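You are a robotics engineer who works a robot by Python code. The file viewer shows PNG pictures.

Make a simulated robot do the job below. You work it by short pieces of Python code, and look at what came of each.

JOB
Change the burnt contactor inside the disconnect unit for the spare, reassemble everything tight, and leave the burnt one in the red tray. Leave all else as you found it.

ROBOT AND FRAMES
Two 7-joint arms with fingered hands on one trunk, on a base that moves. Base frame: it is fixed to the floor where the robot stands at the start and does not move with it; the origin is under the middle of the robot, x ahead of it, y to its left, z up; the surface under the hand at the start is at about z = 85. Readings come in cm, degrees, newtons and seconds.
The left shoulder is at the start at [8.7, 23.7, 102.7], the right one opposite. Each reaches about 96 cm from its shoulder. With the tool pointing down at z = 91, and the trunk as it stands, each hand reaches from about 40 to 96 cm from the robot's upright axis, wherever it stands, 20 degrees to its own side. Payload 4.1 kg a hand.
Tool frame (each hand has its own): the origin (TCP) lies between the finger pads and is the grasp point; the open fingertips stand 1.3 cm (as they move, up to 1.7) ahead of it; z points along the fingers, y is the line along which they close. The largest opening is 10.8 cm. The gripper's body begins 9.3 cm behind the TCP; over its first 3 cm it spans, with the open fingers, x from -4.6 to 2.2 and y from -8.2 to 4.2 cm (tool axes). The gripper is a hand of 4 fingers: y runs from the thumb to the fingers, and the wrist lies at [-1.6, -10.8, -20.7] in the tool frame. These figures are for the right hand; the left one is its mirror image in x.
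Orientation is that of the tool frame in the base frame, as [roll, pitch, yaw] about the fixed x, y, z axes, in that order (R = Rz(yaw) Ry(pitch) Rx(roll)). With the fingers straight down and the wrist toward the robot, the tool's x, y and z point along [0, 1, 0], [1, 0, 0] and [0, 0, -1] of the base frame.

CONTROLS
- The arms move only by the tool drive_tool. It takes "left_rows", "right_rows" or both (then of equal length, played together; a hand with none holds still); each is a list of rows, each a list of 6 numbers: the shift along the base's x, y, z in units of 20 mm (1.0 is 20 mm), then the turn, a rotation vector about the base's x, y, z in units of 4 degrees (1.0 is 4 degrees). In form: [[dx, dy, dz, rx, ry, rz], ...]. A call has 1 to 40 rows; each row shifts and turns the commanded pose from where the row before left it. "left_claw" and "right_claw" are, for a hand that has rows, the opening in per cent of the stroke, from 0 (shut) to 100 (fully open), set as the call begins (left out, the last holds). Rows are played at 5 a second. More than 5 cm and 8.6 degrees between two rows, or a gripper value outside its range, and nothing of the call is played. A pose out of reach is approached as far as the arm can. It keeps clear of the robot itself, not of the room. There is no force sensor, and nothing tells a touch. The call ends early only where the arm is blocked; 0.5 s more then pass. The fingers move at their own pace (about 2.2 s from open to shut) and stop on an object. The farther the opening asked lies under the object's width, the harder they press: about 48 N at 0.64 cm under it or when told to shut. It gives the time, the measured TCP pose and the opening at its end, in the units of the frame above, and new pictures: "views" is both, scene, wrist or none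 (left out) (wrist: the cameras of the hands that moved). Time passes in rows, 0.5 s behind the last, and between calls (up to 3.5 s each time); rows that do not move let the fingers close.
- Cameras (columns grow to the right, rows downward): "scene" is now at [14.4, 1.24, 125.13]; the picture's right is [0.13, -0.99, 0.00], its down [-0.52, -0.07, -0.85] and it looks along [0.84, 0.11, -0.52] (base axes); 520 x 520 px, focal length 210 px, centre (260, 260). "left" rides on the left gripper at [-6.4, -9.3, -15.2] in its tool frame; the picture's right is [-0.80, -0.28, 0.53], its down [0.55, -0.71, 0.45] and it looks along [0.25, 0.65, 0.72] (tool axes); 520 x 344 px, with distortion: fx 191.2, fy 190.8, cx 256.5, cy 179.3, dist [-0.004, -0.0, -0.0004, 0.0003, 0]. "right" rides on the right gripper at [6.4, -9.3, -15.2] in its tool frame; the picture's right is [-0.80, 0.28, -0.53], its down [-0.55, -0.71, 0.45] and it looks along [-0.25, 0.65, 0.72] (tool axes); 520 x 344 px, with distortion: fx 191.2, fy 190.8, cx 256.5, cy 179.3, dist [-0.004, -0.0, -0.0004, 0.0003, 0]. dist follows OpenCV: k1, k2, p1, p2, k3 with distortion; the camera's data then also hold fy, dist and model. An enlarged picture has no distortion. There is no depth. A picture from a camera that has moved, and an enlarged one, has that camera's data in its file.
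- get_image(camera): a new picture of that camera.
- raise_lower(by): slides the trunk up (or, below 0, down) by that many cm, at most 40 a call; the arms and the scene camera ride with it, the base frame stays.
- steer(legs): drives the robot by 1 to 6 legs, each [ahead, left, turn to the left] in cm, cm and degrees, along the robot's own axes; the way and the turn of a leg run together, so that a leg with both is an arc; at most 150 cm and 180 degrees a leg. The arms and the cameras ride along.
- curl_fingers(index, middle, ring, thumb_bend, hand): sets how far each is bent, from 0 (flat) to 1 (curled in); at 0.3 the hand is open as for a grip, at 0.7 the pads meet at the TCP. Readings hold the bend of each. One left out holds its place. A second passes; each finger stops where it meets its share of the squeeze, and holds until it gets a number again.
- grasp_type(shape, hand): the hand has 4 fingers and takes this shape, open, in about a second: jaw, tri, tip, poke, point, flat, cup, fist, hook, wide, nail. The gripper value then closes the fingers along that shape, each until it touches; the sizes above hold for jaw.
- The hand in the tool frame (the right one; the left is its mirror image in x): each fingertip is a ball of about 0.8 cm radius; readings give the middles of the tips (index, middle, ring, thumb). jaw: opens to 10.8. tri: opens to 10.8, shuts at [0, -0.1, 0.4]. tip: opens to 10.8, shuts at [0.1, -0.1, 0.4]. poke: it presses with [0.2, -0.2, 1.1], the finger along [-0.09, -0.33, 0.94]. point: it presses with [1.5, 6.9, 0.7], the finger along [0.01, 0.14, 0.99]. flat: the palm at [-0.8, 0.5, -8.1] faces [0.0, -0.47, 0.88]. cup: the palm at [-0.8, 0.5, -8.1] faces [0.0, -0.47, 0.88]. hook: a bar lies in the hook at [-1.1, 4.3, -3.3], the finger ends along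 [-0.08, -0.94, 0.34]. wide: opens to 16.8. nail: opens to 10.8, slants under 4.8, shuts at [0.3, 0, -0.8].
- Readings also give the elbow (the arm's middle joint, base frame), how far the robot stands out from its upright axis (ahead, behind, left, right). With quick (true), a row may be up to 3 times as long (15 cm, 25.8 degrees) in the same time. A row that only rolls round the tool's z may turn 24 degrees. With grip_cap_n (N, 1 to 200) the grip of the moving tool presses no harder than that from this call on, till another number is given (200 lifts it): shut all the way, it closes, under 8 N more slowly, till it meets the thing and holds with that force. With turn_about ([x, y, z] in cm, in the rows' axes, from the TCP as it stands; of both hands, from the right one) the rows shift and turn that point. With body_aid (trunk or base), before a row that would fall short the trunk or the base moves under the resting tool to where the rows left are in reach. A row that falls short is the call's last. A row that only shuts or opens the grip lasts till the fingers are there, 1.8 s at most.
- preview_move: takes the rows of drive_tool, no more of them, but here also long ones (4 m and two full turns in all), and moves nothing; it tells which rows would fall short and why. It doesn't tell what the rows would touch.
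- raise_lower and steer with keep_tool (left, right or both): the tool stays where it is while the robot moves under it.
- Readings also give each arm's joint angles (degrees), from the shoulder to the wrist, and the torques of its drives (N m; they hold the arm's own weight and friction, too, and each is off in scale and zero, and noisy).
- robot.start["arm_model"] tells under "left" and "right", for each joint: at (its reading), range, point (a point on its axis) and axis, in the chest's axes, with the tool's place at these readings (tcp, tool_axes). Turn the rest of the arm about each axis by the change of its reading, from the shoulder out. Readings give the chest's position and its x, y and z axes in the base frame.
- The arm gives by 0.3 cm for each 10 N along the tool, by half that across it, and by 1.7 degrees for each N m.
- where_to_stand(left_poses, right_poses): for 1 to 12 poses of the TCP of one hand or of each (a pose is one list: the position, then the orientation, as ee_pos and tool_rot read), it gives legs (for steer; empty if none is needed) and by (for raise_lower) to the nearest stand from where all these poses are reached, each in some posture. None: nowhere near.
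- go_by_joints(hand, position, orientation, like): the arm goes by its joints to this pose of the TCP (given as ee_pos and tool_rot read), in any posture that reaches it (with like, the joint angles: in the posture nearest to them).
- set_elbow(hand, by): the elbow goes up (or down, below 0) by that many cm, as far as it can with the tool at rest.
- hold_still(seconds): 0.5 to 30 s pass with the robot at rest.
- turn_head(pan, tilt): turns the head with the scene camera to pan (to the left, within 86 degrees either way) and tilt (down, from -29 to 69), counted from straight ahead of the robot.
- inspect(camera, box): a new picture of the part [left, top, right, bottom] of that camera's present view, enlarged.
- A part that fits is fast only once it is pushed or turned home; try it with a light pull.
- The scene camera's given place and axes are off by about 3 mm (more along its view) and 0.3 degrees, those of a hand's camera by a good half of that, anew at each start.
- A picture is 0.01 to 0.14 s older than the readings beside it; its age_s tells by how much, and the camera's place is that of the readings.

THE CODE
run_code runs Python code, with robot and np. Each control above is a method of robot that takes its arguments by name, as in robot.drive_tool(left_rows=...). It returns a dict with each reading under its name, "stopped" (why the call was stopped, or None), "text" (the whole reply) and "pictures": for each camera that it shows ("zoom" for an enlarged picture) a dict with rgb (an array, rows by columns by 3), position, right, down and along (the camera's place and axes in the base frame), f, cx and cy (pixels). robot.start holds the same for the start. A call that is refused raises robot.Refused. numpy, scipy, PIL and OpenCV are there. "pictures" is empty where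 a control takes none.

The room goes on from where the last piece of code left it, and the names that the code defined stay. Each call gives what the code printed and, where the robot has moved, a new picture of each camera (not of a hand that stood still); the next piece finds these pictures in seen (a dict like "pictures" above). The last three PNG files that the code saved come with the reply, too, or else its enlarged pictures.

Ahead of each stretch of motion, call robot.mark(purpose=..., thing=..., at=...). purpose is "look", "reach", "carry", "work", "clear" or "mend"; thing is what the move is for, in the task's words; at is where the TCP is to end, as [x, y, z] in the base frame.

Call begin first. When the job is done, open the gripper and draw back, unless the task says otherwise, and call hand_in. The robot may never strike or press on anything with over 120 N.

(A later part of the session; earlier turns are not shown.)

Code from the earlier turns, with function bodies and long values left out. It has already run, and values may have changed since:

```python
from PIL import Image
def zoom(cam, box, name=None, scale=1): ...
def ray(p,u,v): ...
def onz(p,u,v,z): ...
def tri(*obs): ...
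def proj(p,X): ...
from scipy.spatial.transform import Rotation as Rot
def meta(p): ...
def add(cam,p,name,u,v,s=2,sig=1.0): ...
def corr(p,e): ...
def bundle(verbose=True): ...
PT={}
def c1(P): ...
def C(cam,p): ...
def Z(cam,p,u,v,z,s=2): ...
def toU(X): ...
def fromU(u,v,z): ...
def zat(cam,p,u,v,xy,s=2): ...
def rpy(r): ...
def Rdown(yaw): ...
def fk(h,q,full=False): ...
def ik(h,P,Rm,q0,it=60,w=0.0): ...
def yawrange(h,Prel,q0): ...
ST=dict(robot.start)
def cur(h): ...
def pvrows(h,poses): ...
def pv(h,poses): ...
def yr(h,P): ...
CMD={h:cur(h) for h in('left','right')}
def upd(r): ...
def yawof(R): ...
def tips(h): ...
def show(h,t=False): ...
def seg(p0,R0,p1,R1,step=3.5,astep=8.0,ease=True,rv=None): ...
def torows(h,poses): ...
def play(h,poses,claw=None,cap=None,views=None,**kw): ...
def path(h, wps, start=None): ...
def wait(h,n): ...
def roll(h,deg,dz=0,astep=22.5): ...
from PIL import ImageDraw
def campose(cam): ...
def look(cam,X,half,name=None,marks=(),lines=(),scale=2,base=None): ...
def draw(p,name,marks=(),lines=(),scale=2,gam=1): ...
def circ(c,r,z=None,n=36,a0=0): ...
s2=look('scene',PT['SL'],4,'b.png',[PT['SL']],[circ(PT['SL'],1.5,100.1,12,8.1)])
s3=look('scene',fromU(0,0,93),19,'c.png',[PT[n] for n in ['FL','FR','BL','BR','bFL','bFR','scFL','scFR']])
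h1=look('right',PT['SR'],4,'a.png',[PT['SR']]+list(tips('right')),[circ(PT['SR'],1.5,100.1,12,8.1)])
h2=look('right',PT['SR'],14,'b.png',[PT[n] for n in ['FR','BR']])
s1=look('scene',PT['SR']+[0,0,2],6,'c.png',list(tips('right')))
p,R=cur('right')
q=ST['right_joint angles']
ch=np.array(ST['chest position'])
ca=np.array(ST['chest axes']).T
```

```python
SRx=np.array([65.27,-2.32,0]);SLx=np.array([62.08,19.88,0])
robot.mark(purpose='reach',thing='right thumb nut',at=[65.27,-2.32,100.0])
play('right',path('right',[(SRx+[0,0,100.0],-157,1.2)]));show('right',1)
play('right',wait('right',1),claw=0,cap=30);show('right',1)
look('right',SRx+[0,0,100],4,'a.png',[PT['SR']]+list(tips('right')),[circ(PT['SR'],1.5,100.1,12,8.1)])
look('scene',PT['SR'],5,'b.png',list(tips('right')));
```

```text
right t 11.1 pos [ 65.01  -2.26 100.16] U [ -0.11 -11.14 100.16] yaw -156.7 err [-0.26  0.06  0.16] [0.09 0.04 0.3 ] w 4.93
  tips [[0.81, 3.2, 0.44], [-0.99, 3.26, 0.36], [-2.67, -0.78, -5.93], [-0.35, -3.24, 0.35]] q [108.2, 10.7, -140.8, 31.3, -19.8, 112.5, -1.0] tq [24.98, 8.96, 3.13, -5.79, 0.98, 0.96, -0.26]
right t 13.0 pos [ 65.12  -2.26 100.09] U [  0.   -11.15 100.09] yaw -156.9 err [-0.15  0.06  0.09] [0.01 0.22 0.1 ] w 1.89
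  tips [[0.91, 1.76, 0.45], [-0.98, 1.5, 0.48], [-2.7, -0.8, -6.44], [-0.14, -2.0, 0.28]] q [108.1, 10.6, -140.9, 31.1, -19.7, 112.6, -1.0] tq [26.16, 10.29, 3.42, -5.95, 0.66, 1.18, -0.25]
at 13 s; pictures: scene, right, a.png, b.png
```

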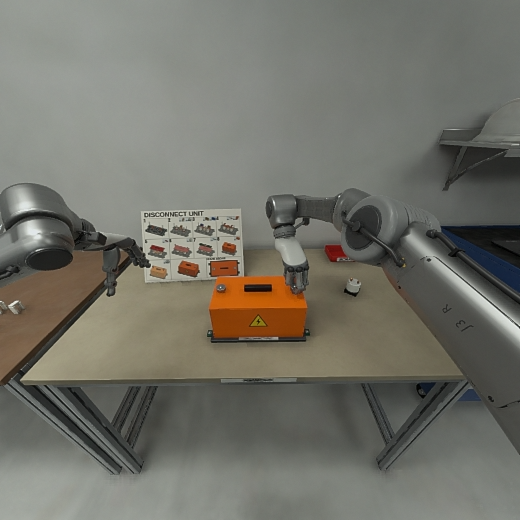

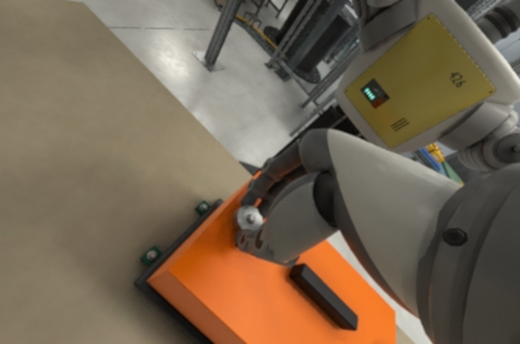

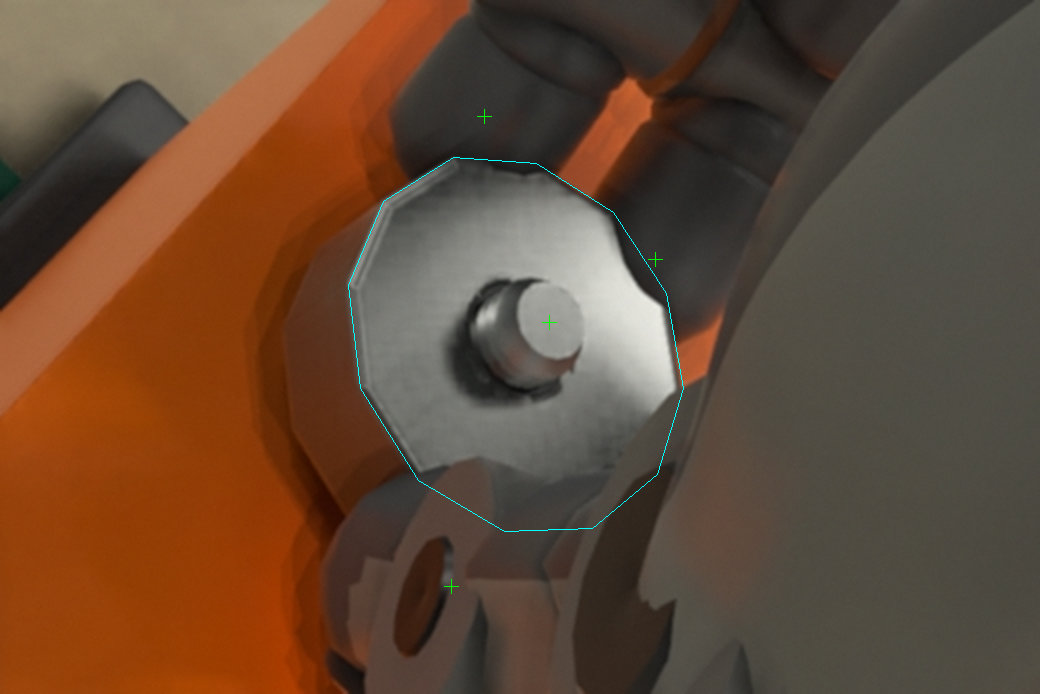

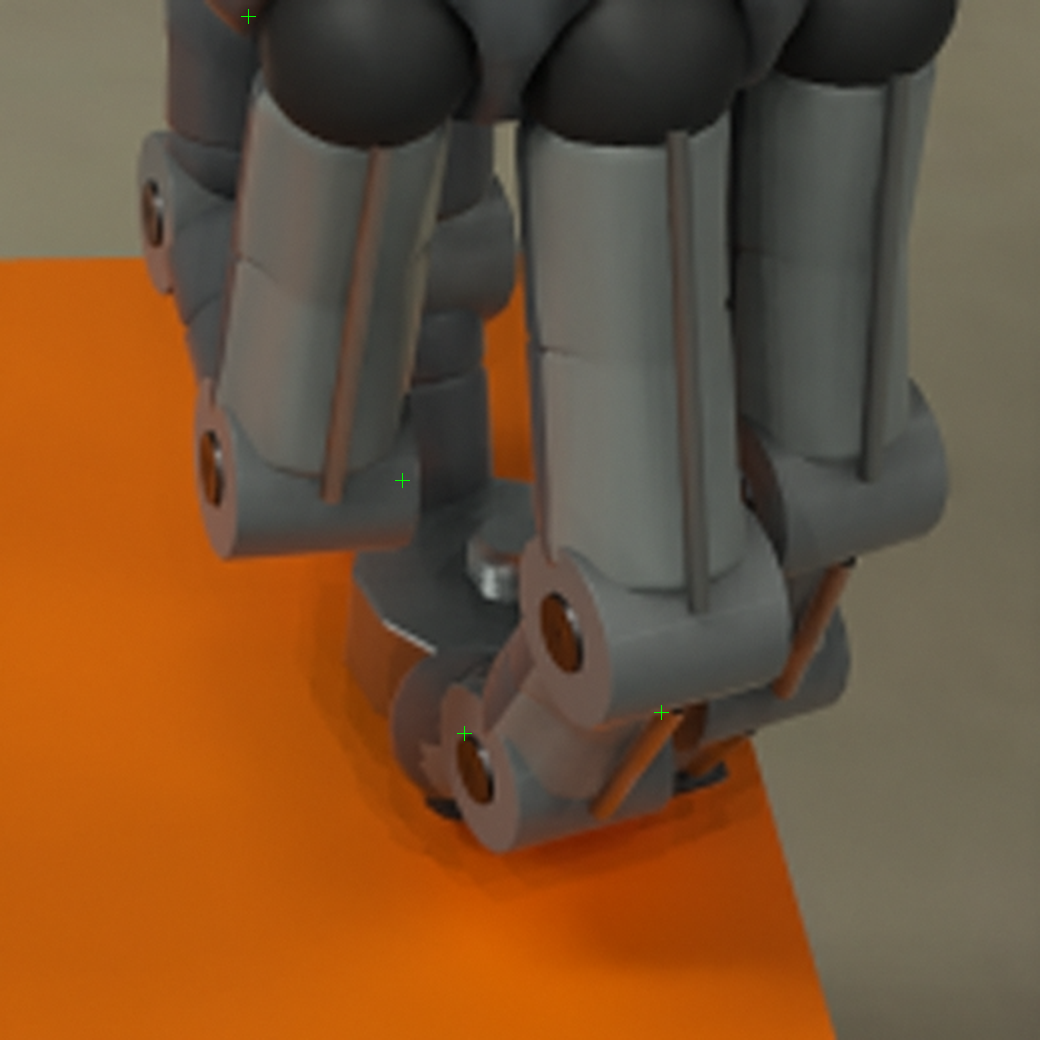

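```python
robot.mark(purpose='work',thing='right thumb nut',at=[65.27,-2.32,100.0])
def rollp(h,deg,astep=15,slow=0):
    p,R=CMD[h];out=[];a=0;sg=np.sign(deg);steps=[]
    rem=abs(deg)
    for s in ([4,6,9] if slow else [astep/2]):
        steps.append(s);rem-=s
    rem-=astep/2;n=int(np.ceil(rem/astep));steps+=[rem/n]*n+[astep/2]
    for s in steps:
        a+=sg*s;out.append((p.copy(),Rot.from_rotvec(np.radians([0,0,a]))*R))
    return out
play('right',rollp('right',195,15,1));show('right',1)
n1=look('right',SRx+[0,0,100],4,'a.png',[PT['SR']]+list(tips('right')),[circ(PT['SR'],1.5,100.1,12,8.1+15)])
n2=look('scene',PT['SR'],5,'b.png',[PT['SR']],[circ(PT['SR'],1.5,100.1,12,8.1+15)]);
```

```text
right t 16.7 pos [ 65.18  -2.54 100.1 ] U [  0.02 -11.44 100.1 ] yaw 38.4 err [-0.09 -0.22  0.1 ] [-0.03 -0.28  0.4 ] w 1.63
  tips [[0.87, 1.84, 0.5], [-0.95, 1.53, 0.46], [-2.77, -0.38, -7.08], [-0.07, -1.88, 0.33]] q [109.8, 48.4, -110.2, 91.4, -80.2, 31.0, -153.6] tq [22.27, 3.64, 12.25, -1.44, 1.67, -1.21, -0.11]
at 17 s; pictures: scene, right, a.png, b.png
```

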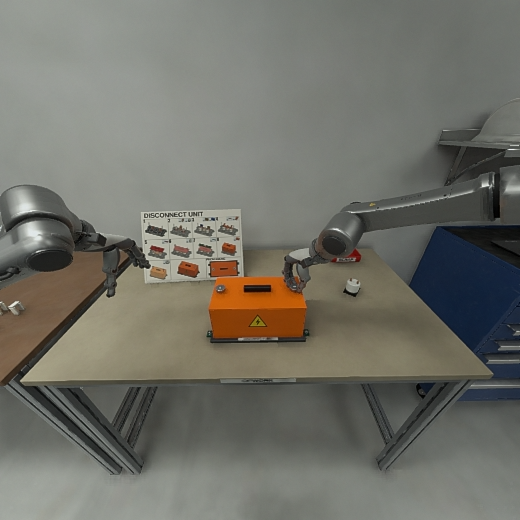

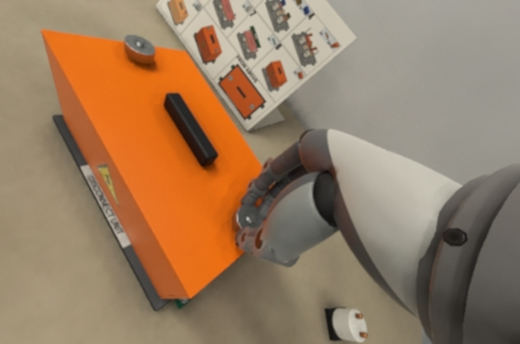

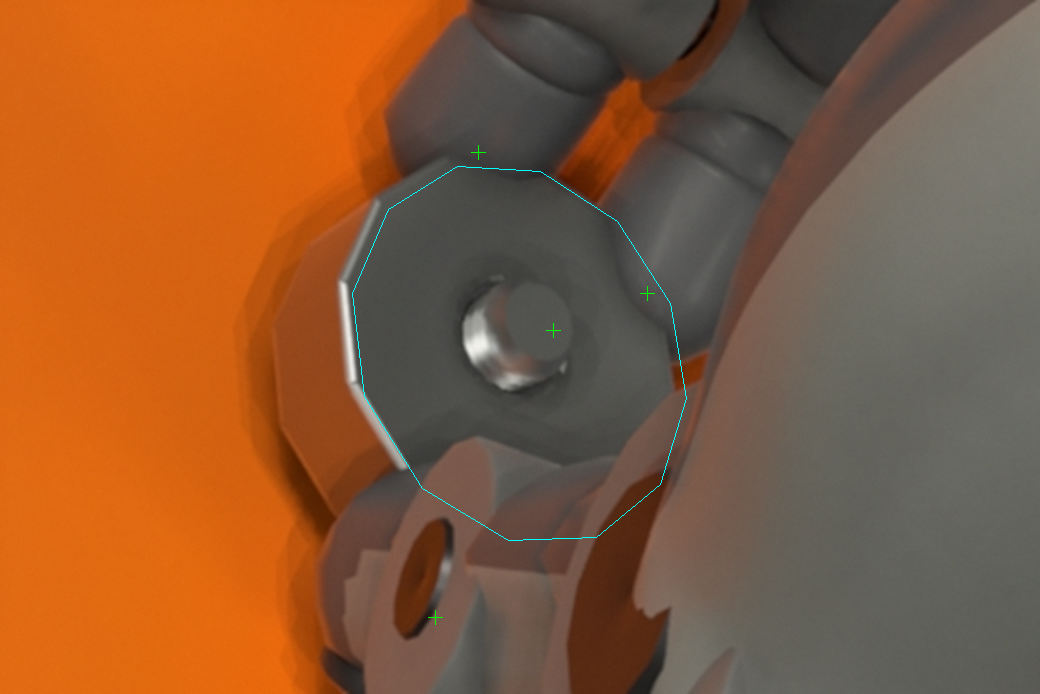

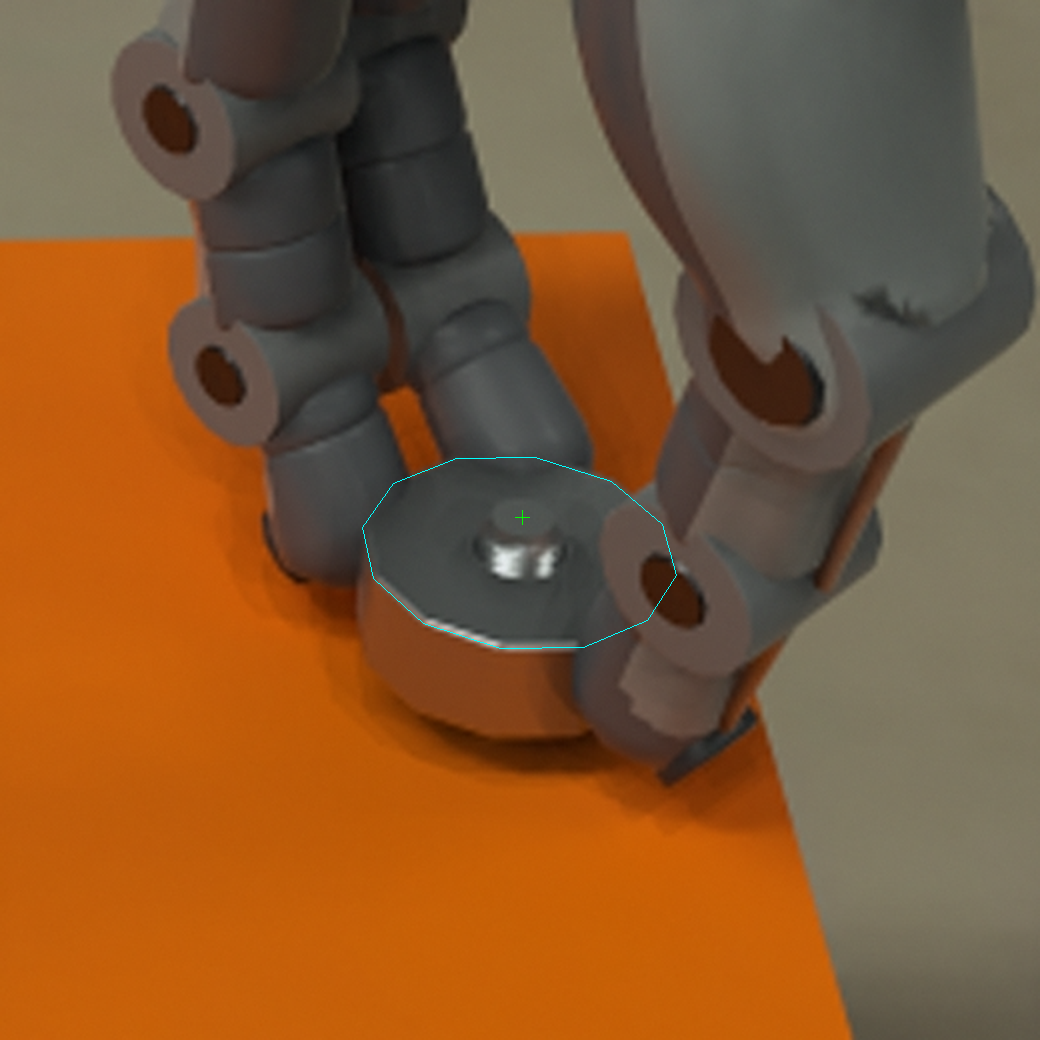

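```python
TURN={'right':195,'left':0}
def setpos(h,P):
    return [(np.array(P,float),CMD[h][1])]
def stroke(h,ax,z,back,fwd,cap=15,opn=42,astep=20,rise=0.0):
    t0=ST['time_s']
    play(h,wait(h,1)+rollp(h,back,23.5),claw=opn)
    P=np.array([ax[0],ax[1],z])
    pre=setpos(h,P) if np.linalg.norm(P-CMD[h][0])>1e-3 else []
    if pre: play(h,pre)
    play(h,wait(h,1)+rollp(h,fwd,astep),claw=0,cap=cap)
    TURN[h]+=fwd
    print('turns %.2f'%(TURN[h]/360),'dt %.1f'%(ST['time_s']-t0),end=' ');show(h)
stroke('right',SRx,100.0,-203,210)
stroke('right',SRx,100.0,-210,210)
stroke('right',SRx,100.0,-210,210);show('right',1)
n1=look('right',SRx+[0,0,100],4,'a.png',[PT['SR']],[circ(PT['SR'],1.5,100.1,12,8.1+TURN['right'])])
n2=look('scene',PT['SR'],5,'b.png',[PT['SR']],[circ(PT['SR'],1.5,z,12,8.1+TURN['right']) for z in (100.1,100.35)]);
```

```text
turns 1.12 dt 8.2 right t 24.9 pos [ 65.03  -2.33 100.25] U [ -0.1  -11.21 100.25] yaw 45.3 err [-0.24 -0.01  0.25] [ 0.14 -0.28  0.3 ] w 2.26
turns 1.71 dt 8.2 right t 33.1 pos [ 65.19  -2.34 100.26] U [  0.06 -11.24 100.26] yaw 45.5 err [-0.08 -0.02  0.26] [ 0.14 -0.42  0.5 ] w 2.0
turns 2.29 dt 7.8 right t 40.9 pos [ 65.19  -2.38 100.18] U [  0.05 -11.28 100.18] yaw 45.4 err [-0.08 -0.06  0.18] [-0.21 -0.35  0.4 ] w 2.24
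right t 40.9 pos [ 65.19  -2.38 100.18] U [  0.05 -11.28 100.18] yaw 45.4 err [-0.08 -0.06  0.18] [-0.21 -0.35  0.4 ] w 2.24
  tips [[0.97, 1.67, 0.29], [-0.94, 1.71, 0.42], [-2.74, -0.41, -7.18], [-0.11, -1.89, 0.27]] q [104.6, 50.0, -104.1, 90.0, -76.0, 33.3, -167.1] tq [22.78, 5.93, 10.63, -2.63, 0.79, -0.61, -0.41]
at 41 s; pictures: scene, right, a.png, b.png
```

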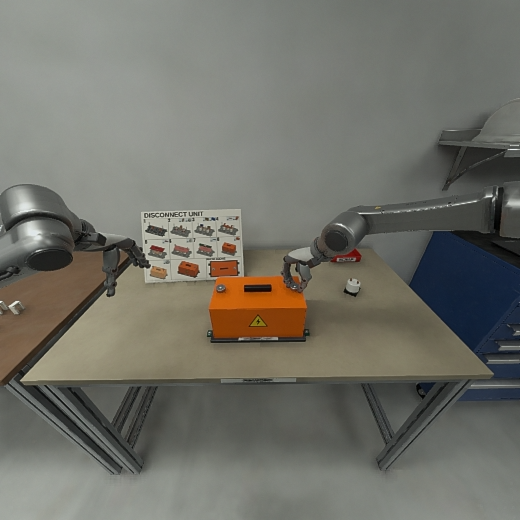

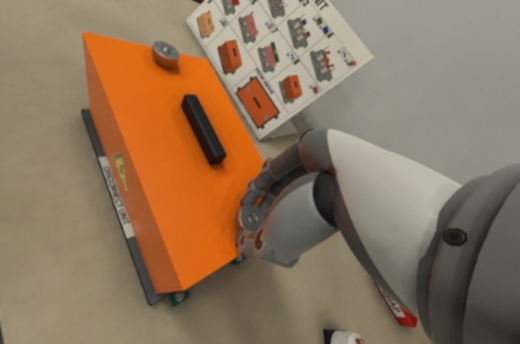

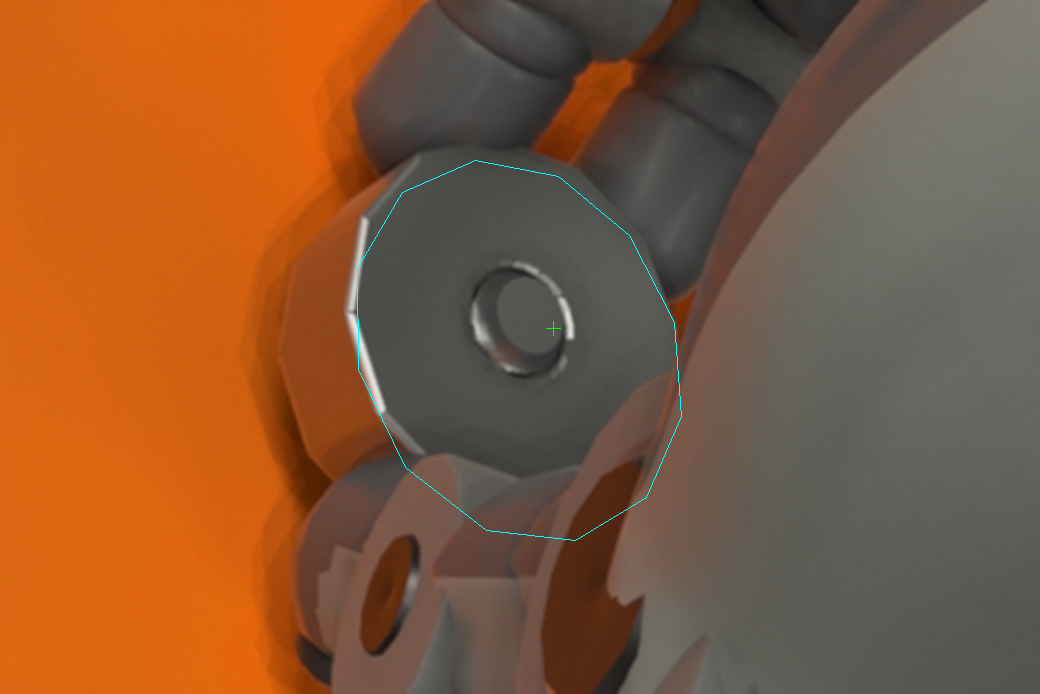

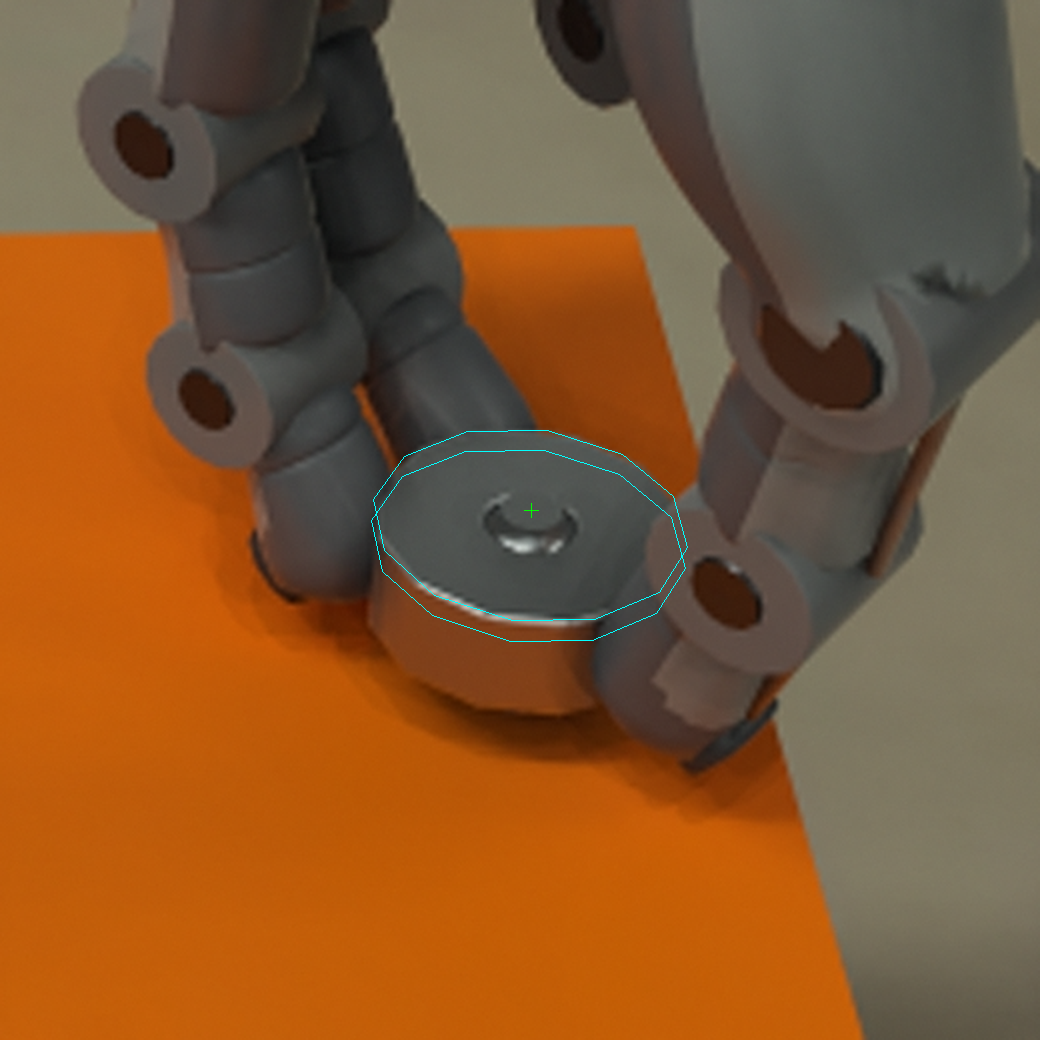

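```python
THUMB={'right':np.array([-0.72,-6.1,0.21]),'left':np.array([0.76,-6.11,0.27])}
def crank(h,ax,a0,ncirc,sg,z0,z1,rad=2.15,n=12,r_in=None,r_out=None):
    # thumb tip circles the stud axis; z is that of the tip's middle
    R=CMD[h][1];off=R.apply(THUMB[h]);out=[];N=int(round(ncirc*n))
    for i in range(1,N+1):
        a=np.radians(a0+sg*360*i/n);r=rad
        if r_in and i==1: r=(rad+r_in)/2
        if r_out and i==N: r=r_out
        z=z0+(z1-z0)*i/N
        out.append((np.array([ax[0]+r*np.cos(a),ax[1]+r*np.sin(a),z])-off,R))
    return out
def thumb_at(h,ax,a,r,z):
    R=CMD[h][1];return np.array([ax[0]+r*np.cos(np.radians(a)),ax[1]+r*np.sin(np.radians(a)),z])-R.apply(THUMB[h])
robot.mark(purpose='work',thing='right thumb nut',at=[68.5,1.0,99.9])
P=thumb_at('right',SRx,225,2.8,99.6)
play('right',seg(*CMD['right'],P,CMD['right'][1],step=0.45),claw=100);show('right',1)
print(tips('right')[3]-SRx)
look('scene',PT['SR'],5,'a.png',[tips('right')[3]],[circ(PT['SR'],1.5,z) for z in (100.35,)]);
play('right',crank('right',SRx,225,2,1,99.6,99.85,r_in=2.8));show('right',1)
print(tips('right')[3]-SRx)
n2=look('scene',PT['SR'],5,'b.png',[PT['SR'],tips('right')[3]],[circ(PT['SR'],1.5,z) for z in (100.35,100.7)]);
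```

```text
right t 43.8 pos [ 67.01   0.69 100.13] U [  2.29  -8.5  100.13] yaw 45.2 err [-0.08  0.17  0.32] [ 0.21 -0.21  0.2 ] w 10.46
  tips [[0.89, 6.02, 0.34], [-0.95, 6.15, 0.36], [-2.73, -0.69, -6.0], [-0.7, -6.08, 0.27]] q [103.6, 45.1, -102.5, 83.9, -74.4, 34.6, -168.4] tq [23.23, 5.58, 10.52, -2.41, 1.02, -0.58, -0.27]
[-2.05 -1.8  99.83]
['right hand out of reach, approached as far as the arm can: row 3 (row 3: joint 7 at its end (1 is at the shoulder); short by 0.4 cm and 0.0 degrees)']
time_s: 44.9
left_ee_pos: [53.74, 40.54, 107.85]
left_tool_rot: [-179.8, 0.1, 90.1]
left_grip_width: 10.77
left_shape: jaw
left_bend: [0.3, 0.3, 0.3, 0.3]
left_fingertips: [[-0.89, 6.18, 0.37], [1.0, 6.18, 0.41], [2.74, 6.23, 0.02], [0.76, -6.11, 0.27]]
left_joint angles: [24.9, 83.4, -3.0, 132.4, 71.9, -84.7, 49.8]
left_joint torques: [11.73, 16.52, 9.56, -1.64, -1.53, 0.61, 0.02]
left_elbow: [17.32, 61.17, 114.73]
right_ee_pos: [70.25, 0.63, 100.07]
right_tool_rot: [179.8, 0.0, 135.2]
right_grip_width: 10.36
right_shape: tri
right_bend: [0.3, 0.3, 0.95, 0.33]
right_fingertips: [[0.89, 6.02, 0.34], [-0.95, 6.15, 0.36], [-2.73, -0.69, -6.0], [-0.66, -6.02, 0.21]]
right_joint angles: [88.2, 41.8, -76.5, 75.7, -88.9, 51.5, -172.1]
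right_joint torques: [24.37, 4.89, 11.45, 1.17, 1.52, -0.66, -0.02]
right_elbow: [45.3, -35.84, 122.22]
right hand out of reach, approached as far as the arm can: row 3 (row 3: joint 7 at its end (1 is at the shoulder); short by 0.4 cm and 0.0 degrees)
right joints allow a turn about the tool's z of: [150.0, 0.0]
trunk travel left (down, up): [-67.5, 26.5]
robot x, y, heading: [-0.07, 0.03, -0.3]
stands out: [77.3, 28.9, 68.8, 43.4]
chest position: [0.35, 0.12, 116.5]
chest axes: [[1.0, -0.0002, -0.0037], [0.0002, 1.0, -0.0009], [0.0037, 0.0009, 1.0]]
head pan, tilt: [7.2, 31.4]
Traceback (most recent call last):
  File "code20", line 19, in <module>
    play('right',crank('right',SRx,225,2,1,99.6,99.85,r_in=2.8));show('right',1)
    ~~~~^^^^^^^^^^^^^^^^^^^^^^^^^^^^^^^^^^^^^^^^^^^^^^^^^^^^^^^^
  File "code13", line 41, in play
    print(r['text']);CMD[h]=cur(h);raise RuntimeError('stopped')
                                   ^^^^^^^^^^^^^^^^^^^^^^^^^^^^^
RuntimeError: stopped
at 45 s; pictures: scene, right, a.png
```

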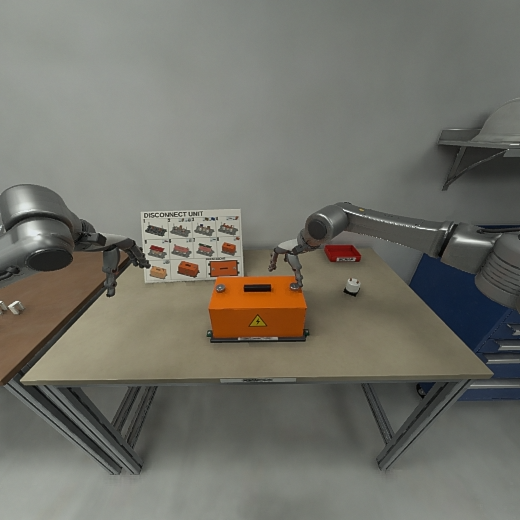

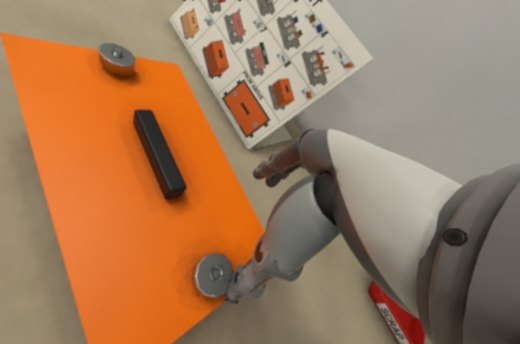

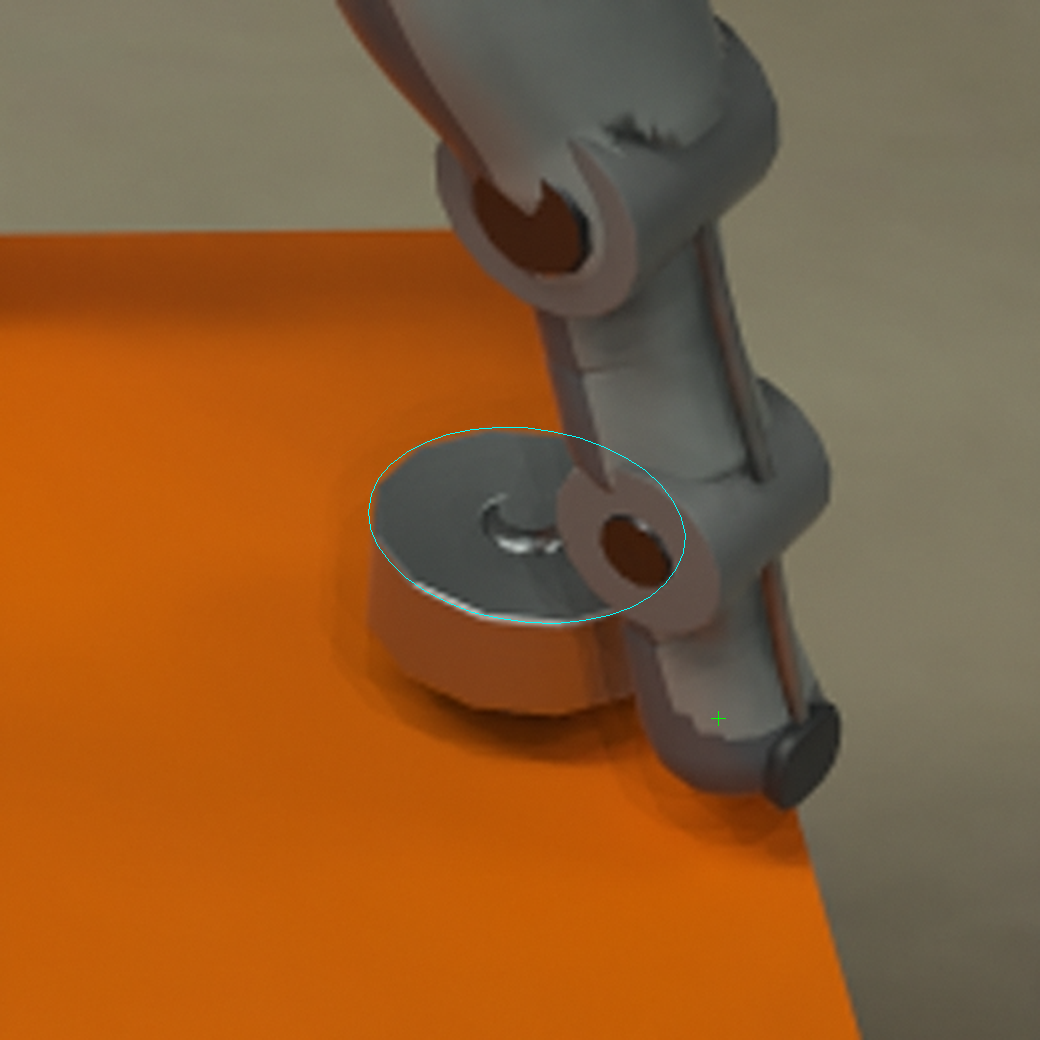

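```python
_play=play
def play(h,poses,claw=None,cap=None,views=None,check=True,**kw):
    if check:
        r=robot.preview_move(**{h+'_rows':torows(h,poses[:40])})
        if 'short' in r['text']: raise RuntimeError('preview: '+r['text'])
    return _play(h,poses,claw,cap,views,**kw)
def crank(h,ax,a0,ncirc,sg,z0,z1,rad=2.15,n=12,r_in=None,r_out=None,yaw=None,nail=0.15):
    y0=yawof(CMD[h][1]);y1=y0 if yaw is None else yaw;out=[];N=int(round(ncirc*n))
    for i in range(1,N+1):
        ad=a0+sg*360*i/n;a=np.radians(ad)
        y=y0+np.clip(y1-y0,-6*i,6*i);R=Rdown(y)
        r=rad+nail*max(0,np.cos(np.radians(ad-y)))**2
        if r_in and i==1: r=(r+r_in)/2
        if r_out and i==N: r=r_out
        z=z0+(z1-z0)*i/N
        out.append((np.array([ax[0]+r*np.cos(a),ax[1]+r*np.sin(a),z])-R.apply(THUMB[h]),R))
    return out
def thumbpol(h,ax):
    t=tips(h)[3]-[ax[0],ax[1],0];return np.degrees(np.arctan2(t[1],t[0])),np.hypot(t[0],t[1]),t[2]
a0,r0,z0=thumbpol('right',SRx);print(a0,r0,z0)
play('right',crank('right',SRx,a0,2+(270-a0%360)/360,1,99.7,99.9,yaw=15));show('right',1)
print(thumbpol('right',SRx))
n2=look('scene',PT['SR'],5,'b.png',[PT['SR'],tips('right')[3]],[circ(PT['SR'],1.5,z) for z in (100.35,100.7)]);
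```

```text
-55.95147059019193 2.1556922857280547 99.83898755787222
right t 50.0 pos [ 71.08  -2.13 100.1 ] U [  5.92 -11.87 100.1 ] yaw 15.1 err [-0.05  0.06 -0.01] [-0.17  0.26  0.1 ] w 10.74
  tips [[0.89, 6.02, 0.34], [-0.95, 6.15, 0.36], [-2.73, -0.69, -6.0], [-0.84, -6.28, 0.13]] q [95.6, 42.8, -84.1, 81.1, -104.5, 58.5, -129.5] tq [24.01, 4.64, 11.32, -1.25, 0.62, -1.08, -0.06]
(np.float64(-90.88513812134029), np.float64(2.257552016671738), np.float64(100.00434985861314))
at 50 s; pictures: scene, right, b.png
```

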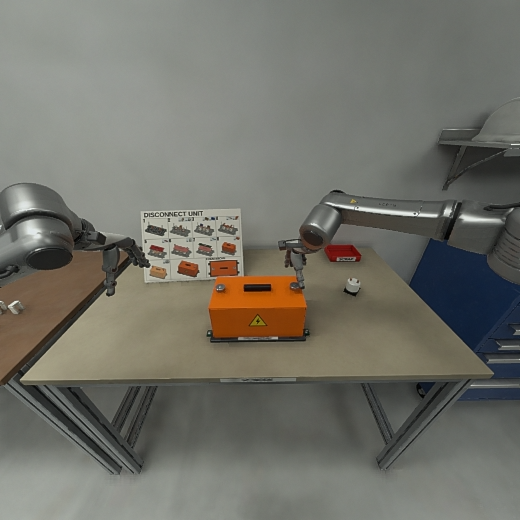

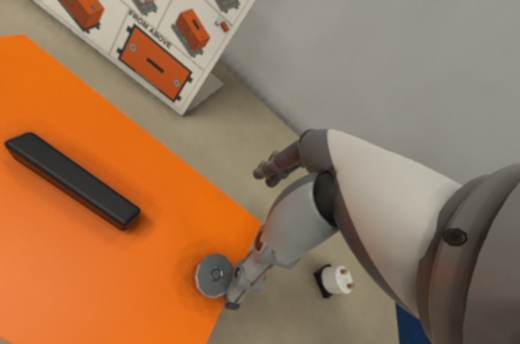

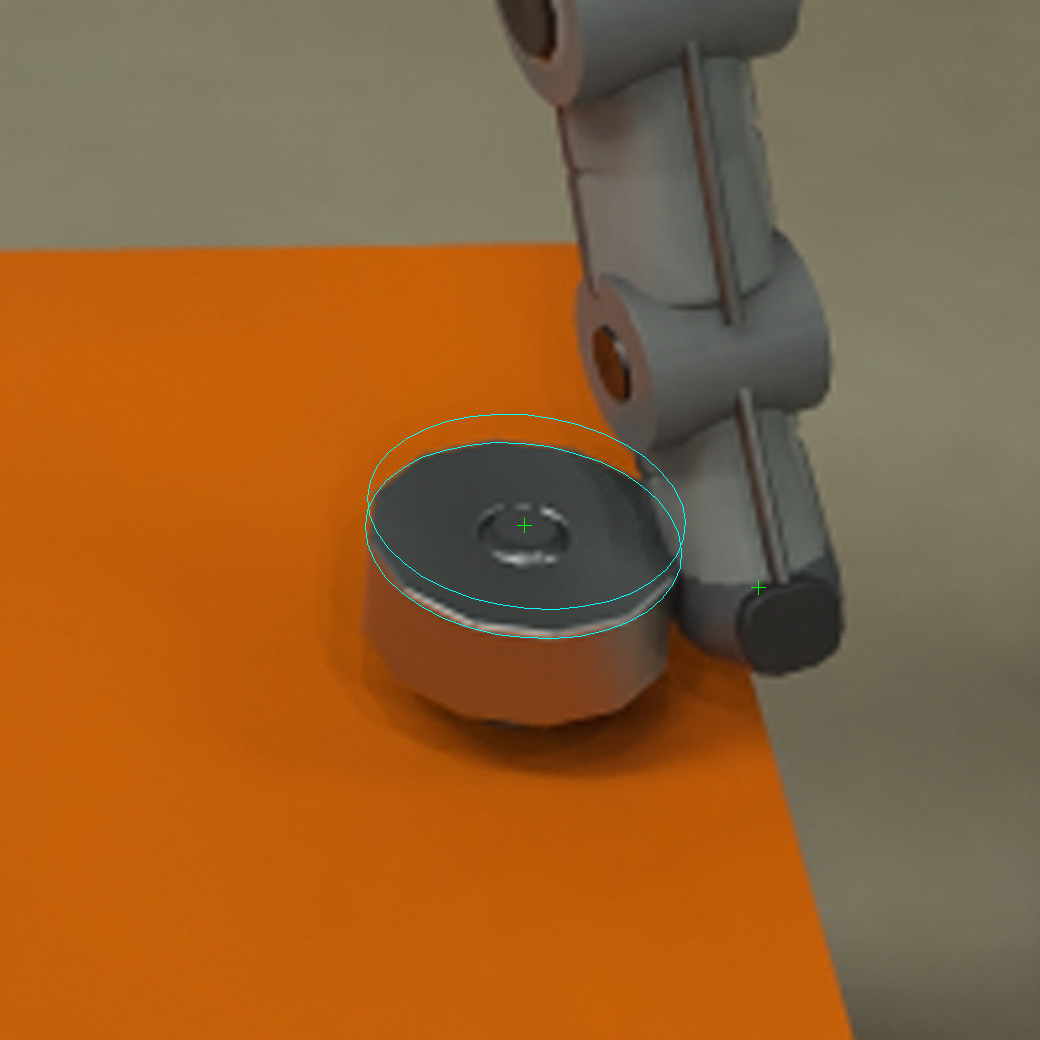

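```python
n1=look('right',SRx+[0,0,100.2],2.6,'a.png',[PT['SR']],[circ(PT['SR'],1.5,100.39,12,8.1)])
n2=look('scene',SRx+[0,0,100],2.6,'b.png');
```

```text
at 50 s; pictures: a.png, b.png
```

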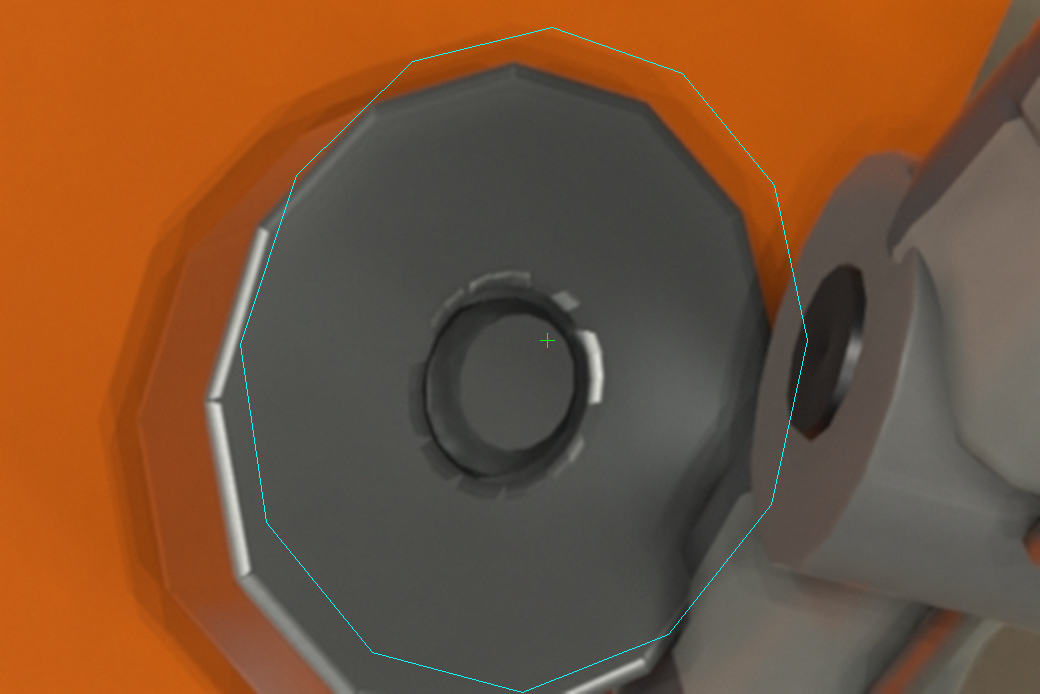

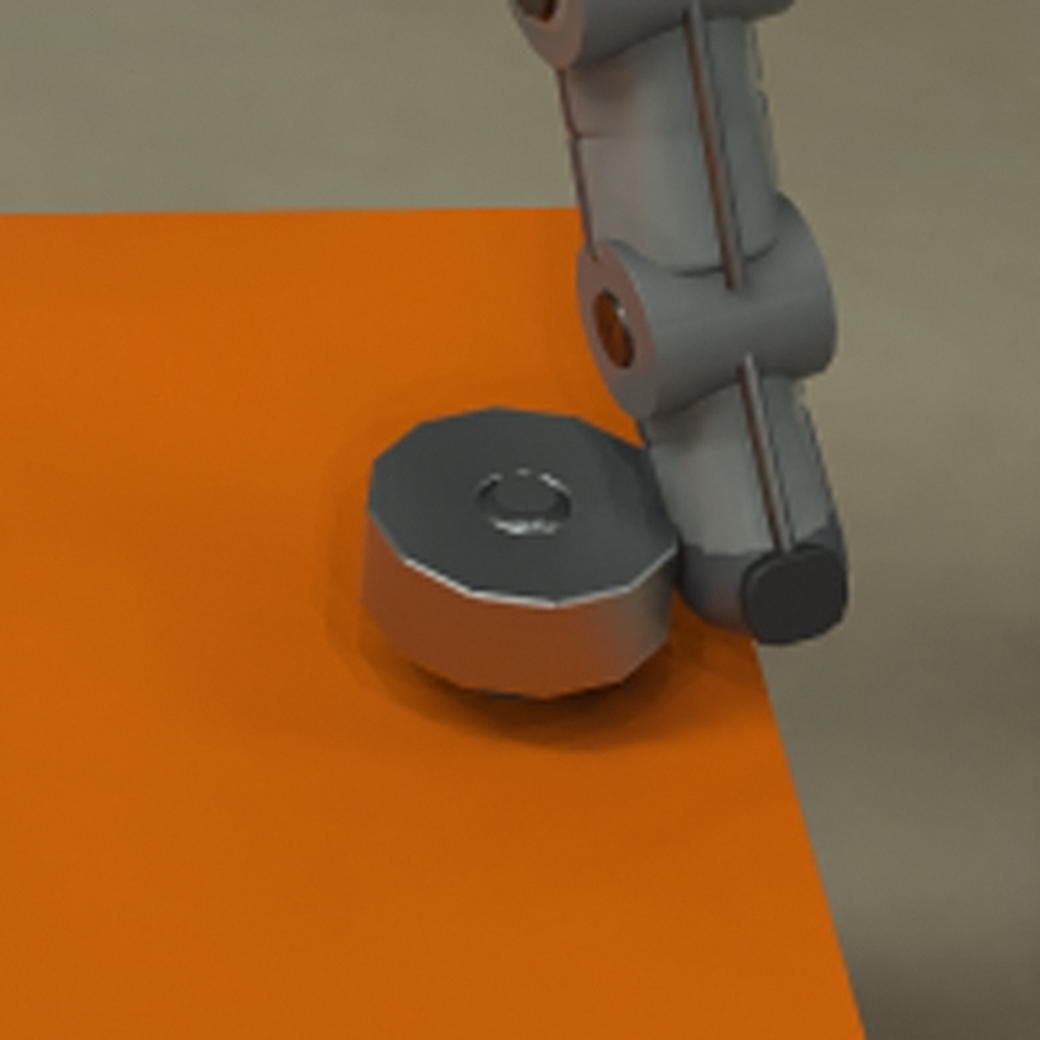

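```python
robot.mark(purpose='work',thing='right thumb nut',at=[65.27,-2.32,100.2])
p,R=CMD['right']
ps=path('right',[(p+[-1.2,-0.7,0],10,1.5),(SRx+[0,0,100.2],-20,1.6)])
sv=CMD['right'];CMD['right']=ps[-1];ps+=rollp('right',-130,23.5);CMD['right']=sv
play('right',ps,claw=40)
def tiny(h,n):
    p,R=CMD[h];return [(p,Rot.from_rotvec(np.radians([0,0,0.05*(1 if i<n-1 else 0)]))*R) for i in range(n)]
play('right',wait('right',1)+rollp('right',180,18),claw=0,cap=15);show('right',1)
n2=look('scene',SRx+[0,0,100.3],3,'a.png',[PT['SR']],[circ(PT['SR'],1.5,z) for z in (100.4,)]);
play('right',path('right',[(SRx+[0,0,100.7],None,0.25)]));show('right',1)
n2=look('scene',SRx+[0,0,100.3],3,'b.png',[PT['SR']],[circ(PT['SR'],1.5,z) for z in (100.4,100.9)]);
```

```text
right t 57.9 pos [ 65.18  -2.35 100.19] U [  0.05 -11.25 100.19] yaw 30.0 err [-0.09 -0.03 -0.01] [-0.02 -0.36  0.  ] w 2.17
  tips [[0.92, 1.64, 0.4], [-0.86, 1.69, 0.4], [-2.66, -0.5, -7.09], [-0.02, -1.99, 0.28]] q [113.8, 46.2, -113.6, 93.0, -87.5, 32.2, -136.3] tq [23.02, 2.57, 11.41, -1.19, 1.66, -1.34, -0.09]
right t 58.8 pos [ 65.08  -2.41 100.29] U [ -0.06 -11.3  100.29] yaw 30.2 err [-0.19 -0.09 -0.41] [ 0.01 -0.22  0.2 ] w 2.15
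  tips [[0.92, 1.64, 0.4], [-0.86, 1.69, 0.4], [-2.66, -0.5, -7.09], [-0.02, -1.99, 0.28]] q [113.8, 46.5, -113.3, 93.0, -87.1, 32.4, -136.8] tq [27.49, 5.59, 15.14, -3.21, 1.49, -2.0, -0.05]
at 59 s; pictures: scene, right, a.png, b.png
```

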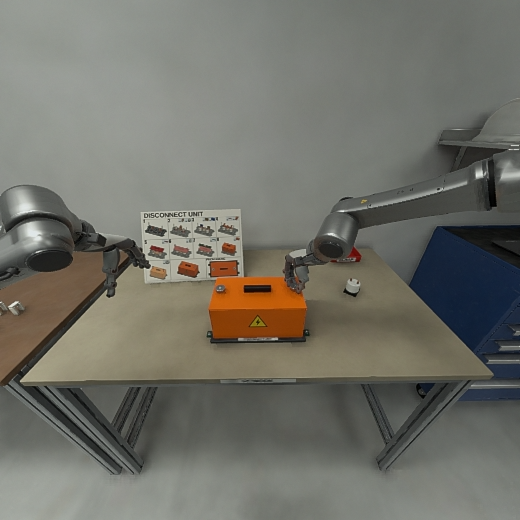

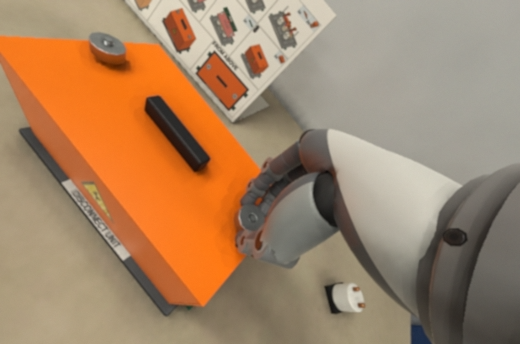

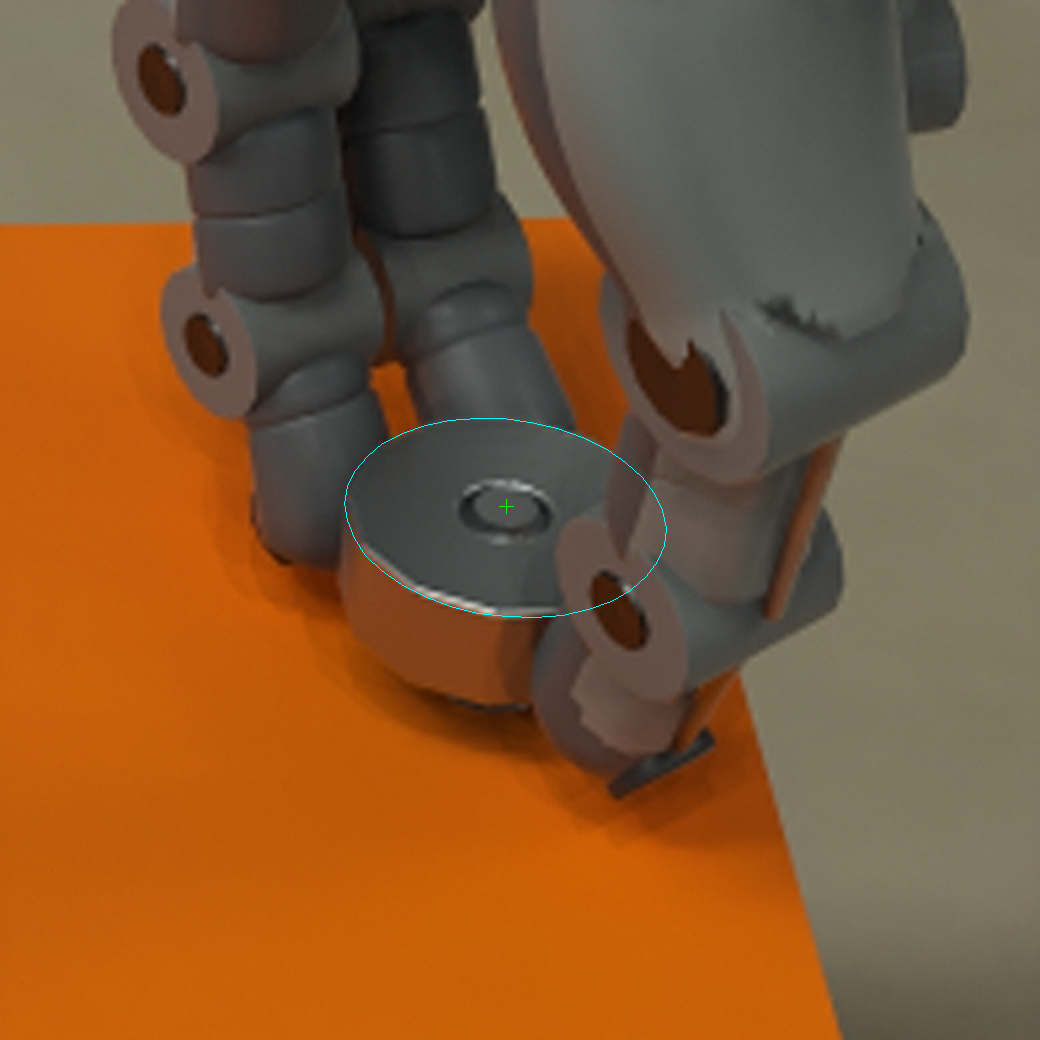

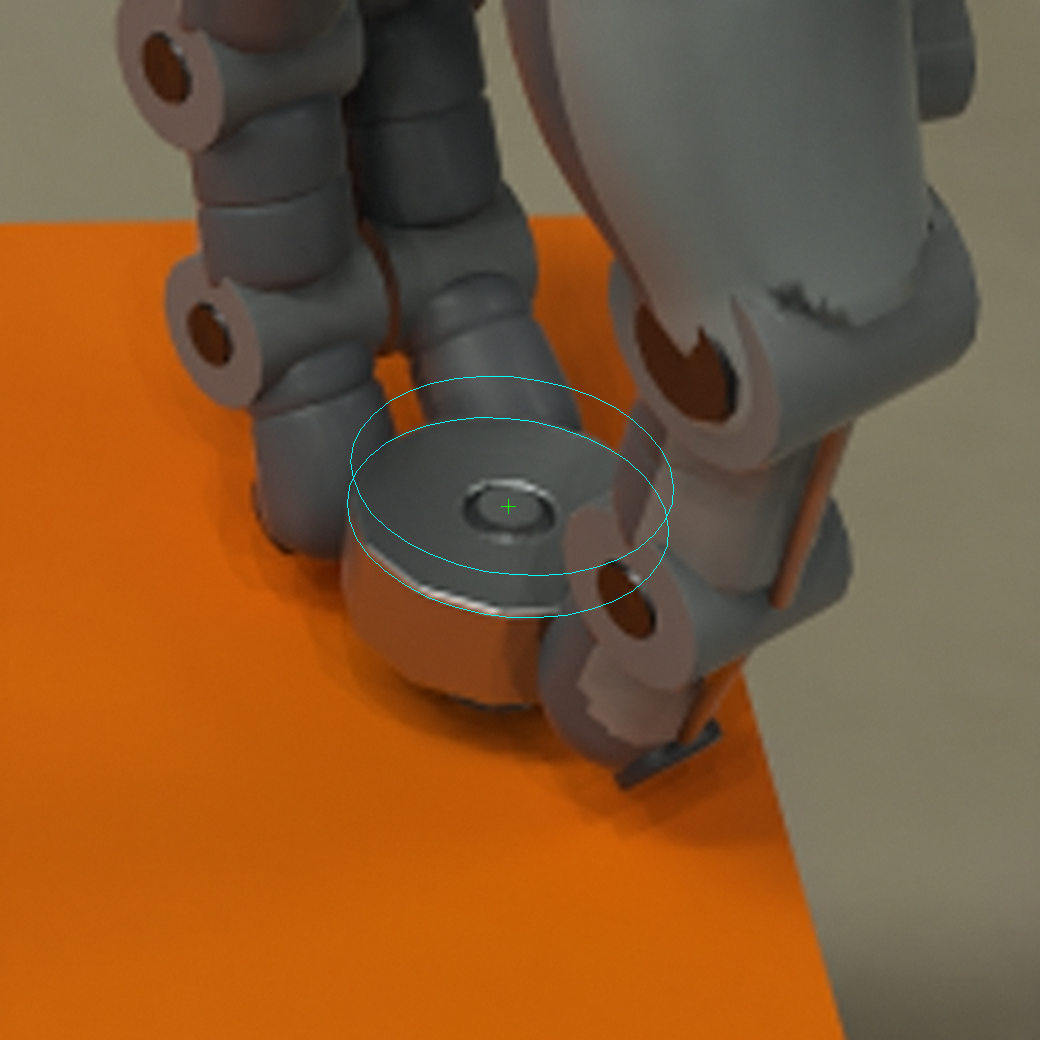

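```python
robot.mark(purpose='work',thing='right thumb nut',at=[71,-2,100.0])
R15=Rdown(15);P=SRx+[2.5*np.cos(np.radians(210)),2.5*np.sin(np.radians(210)),99.65]-R15.apply(THUMB['right'])
ps=seg(*CMD['right'],P,R15,step=0.5)
sv=CMD['right'];CMD['right']=ps[-1];ps+=crank('right',SRx,210,2+1/6,1,99.65,99.9,rad=1.5,r_in=2.5);CMD['right']=sv
play('right',ps,claw=100);show('right',1)
print(thumbpol('right',SRx))
n2=look('scene',SRx+[0,0,100.3],3,'b.png',[PT['SR'],tips('right')[3]],[circ(PT['SR'],1.5,z) for z in (100.45,100.8)]);
```

```text
right t 66.3 pos [ 70.77  -1.67 100.16] U [  5.68 -11.37 100.16] yaw 15.2 err [-0.21 -0.12  0.05] [0.04 0.22 0.2 ] w 10.74
  tips [[1.09, 6.04, 0.41], [-0.82, 6.19, 0.42], [-2.72, -0.83, -5.97], [-0.81, -6.24, 0.15]] q [114.4, 38.9, -116.2, 81.2, -85.3, 37.2, -126.2] tq [23.34, 4.24, 10.98, -3.26, 0.92, -1.37, 0.02]
(np.float64(-99.94264086613082), np.float64(1.7945867252193701), np.float64(100.0303690579922))
at 66 s; pictures: scene, right, b.png
```

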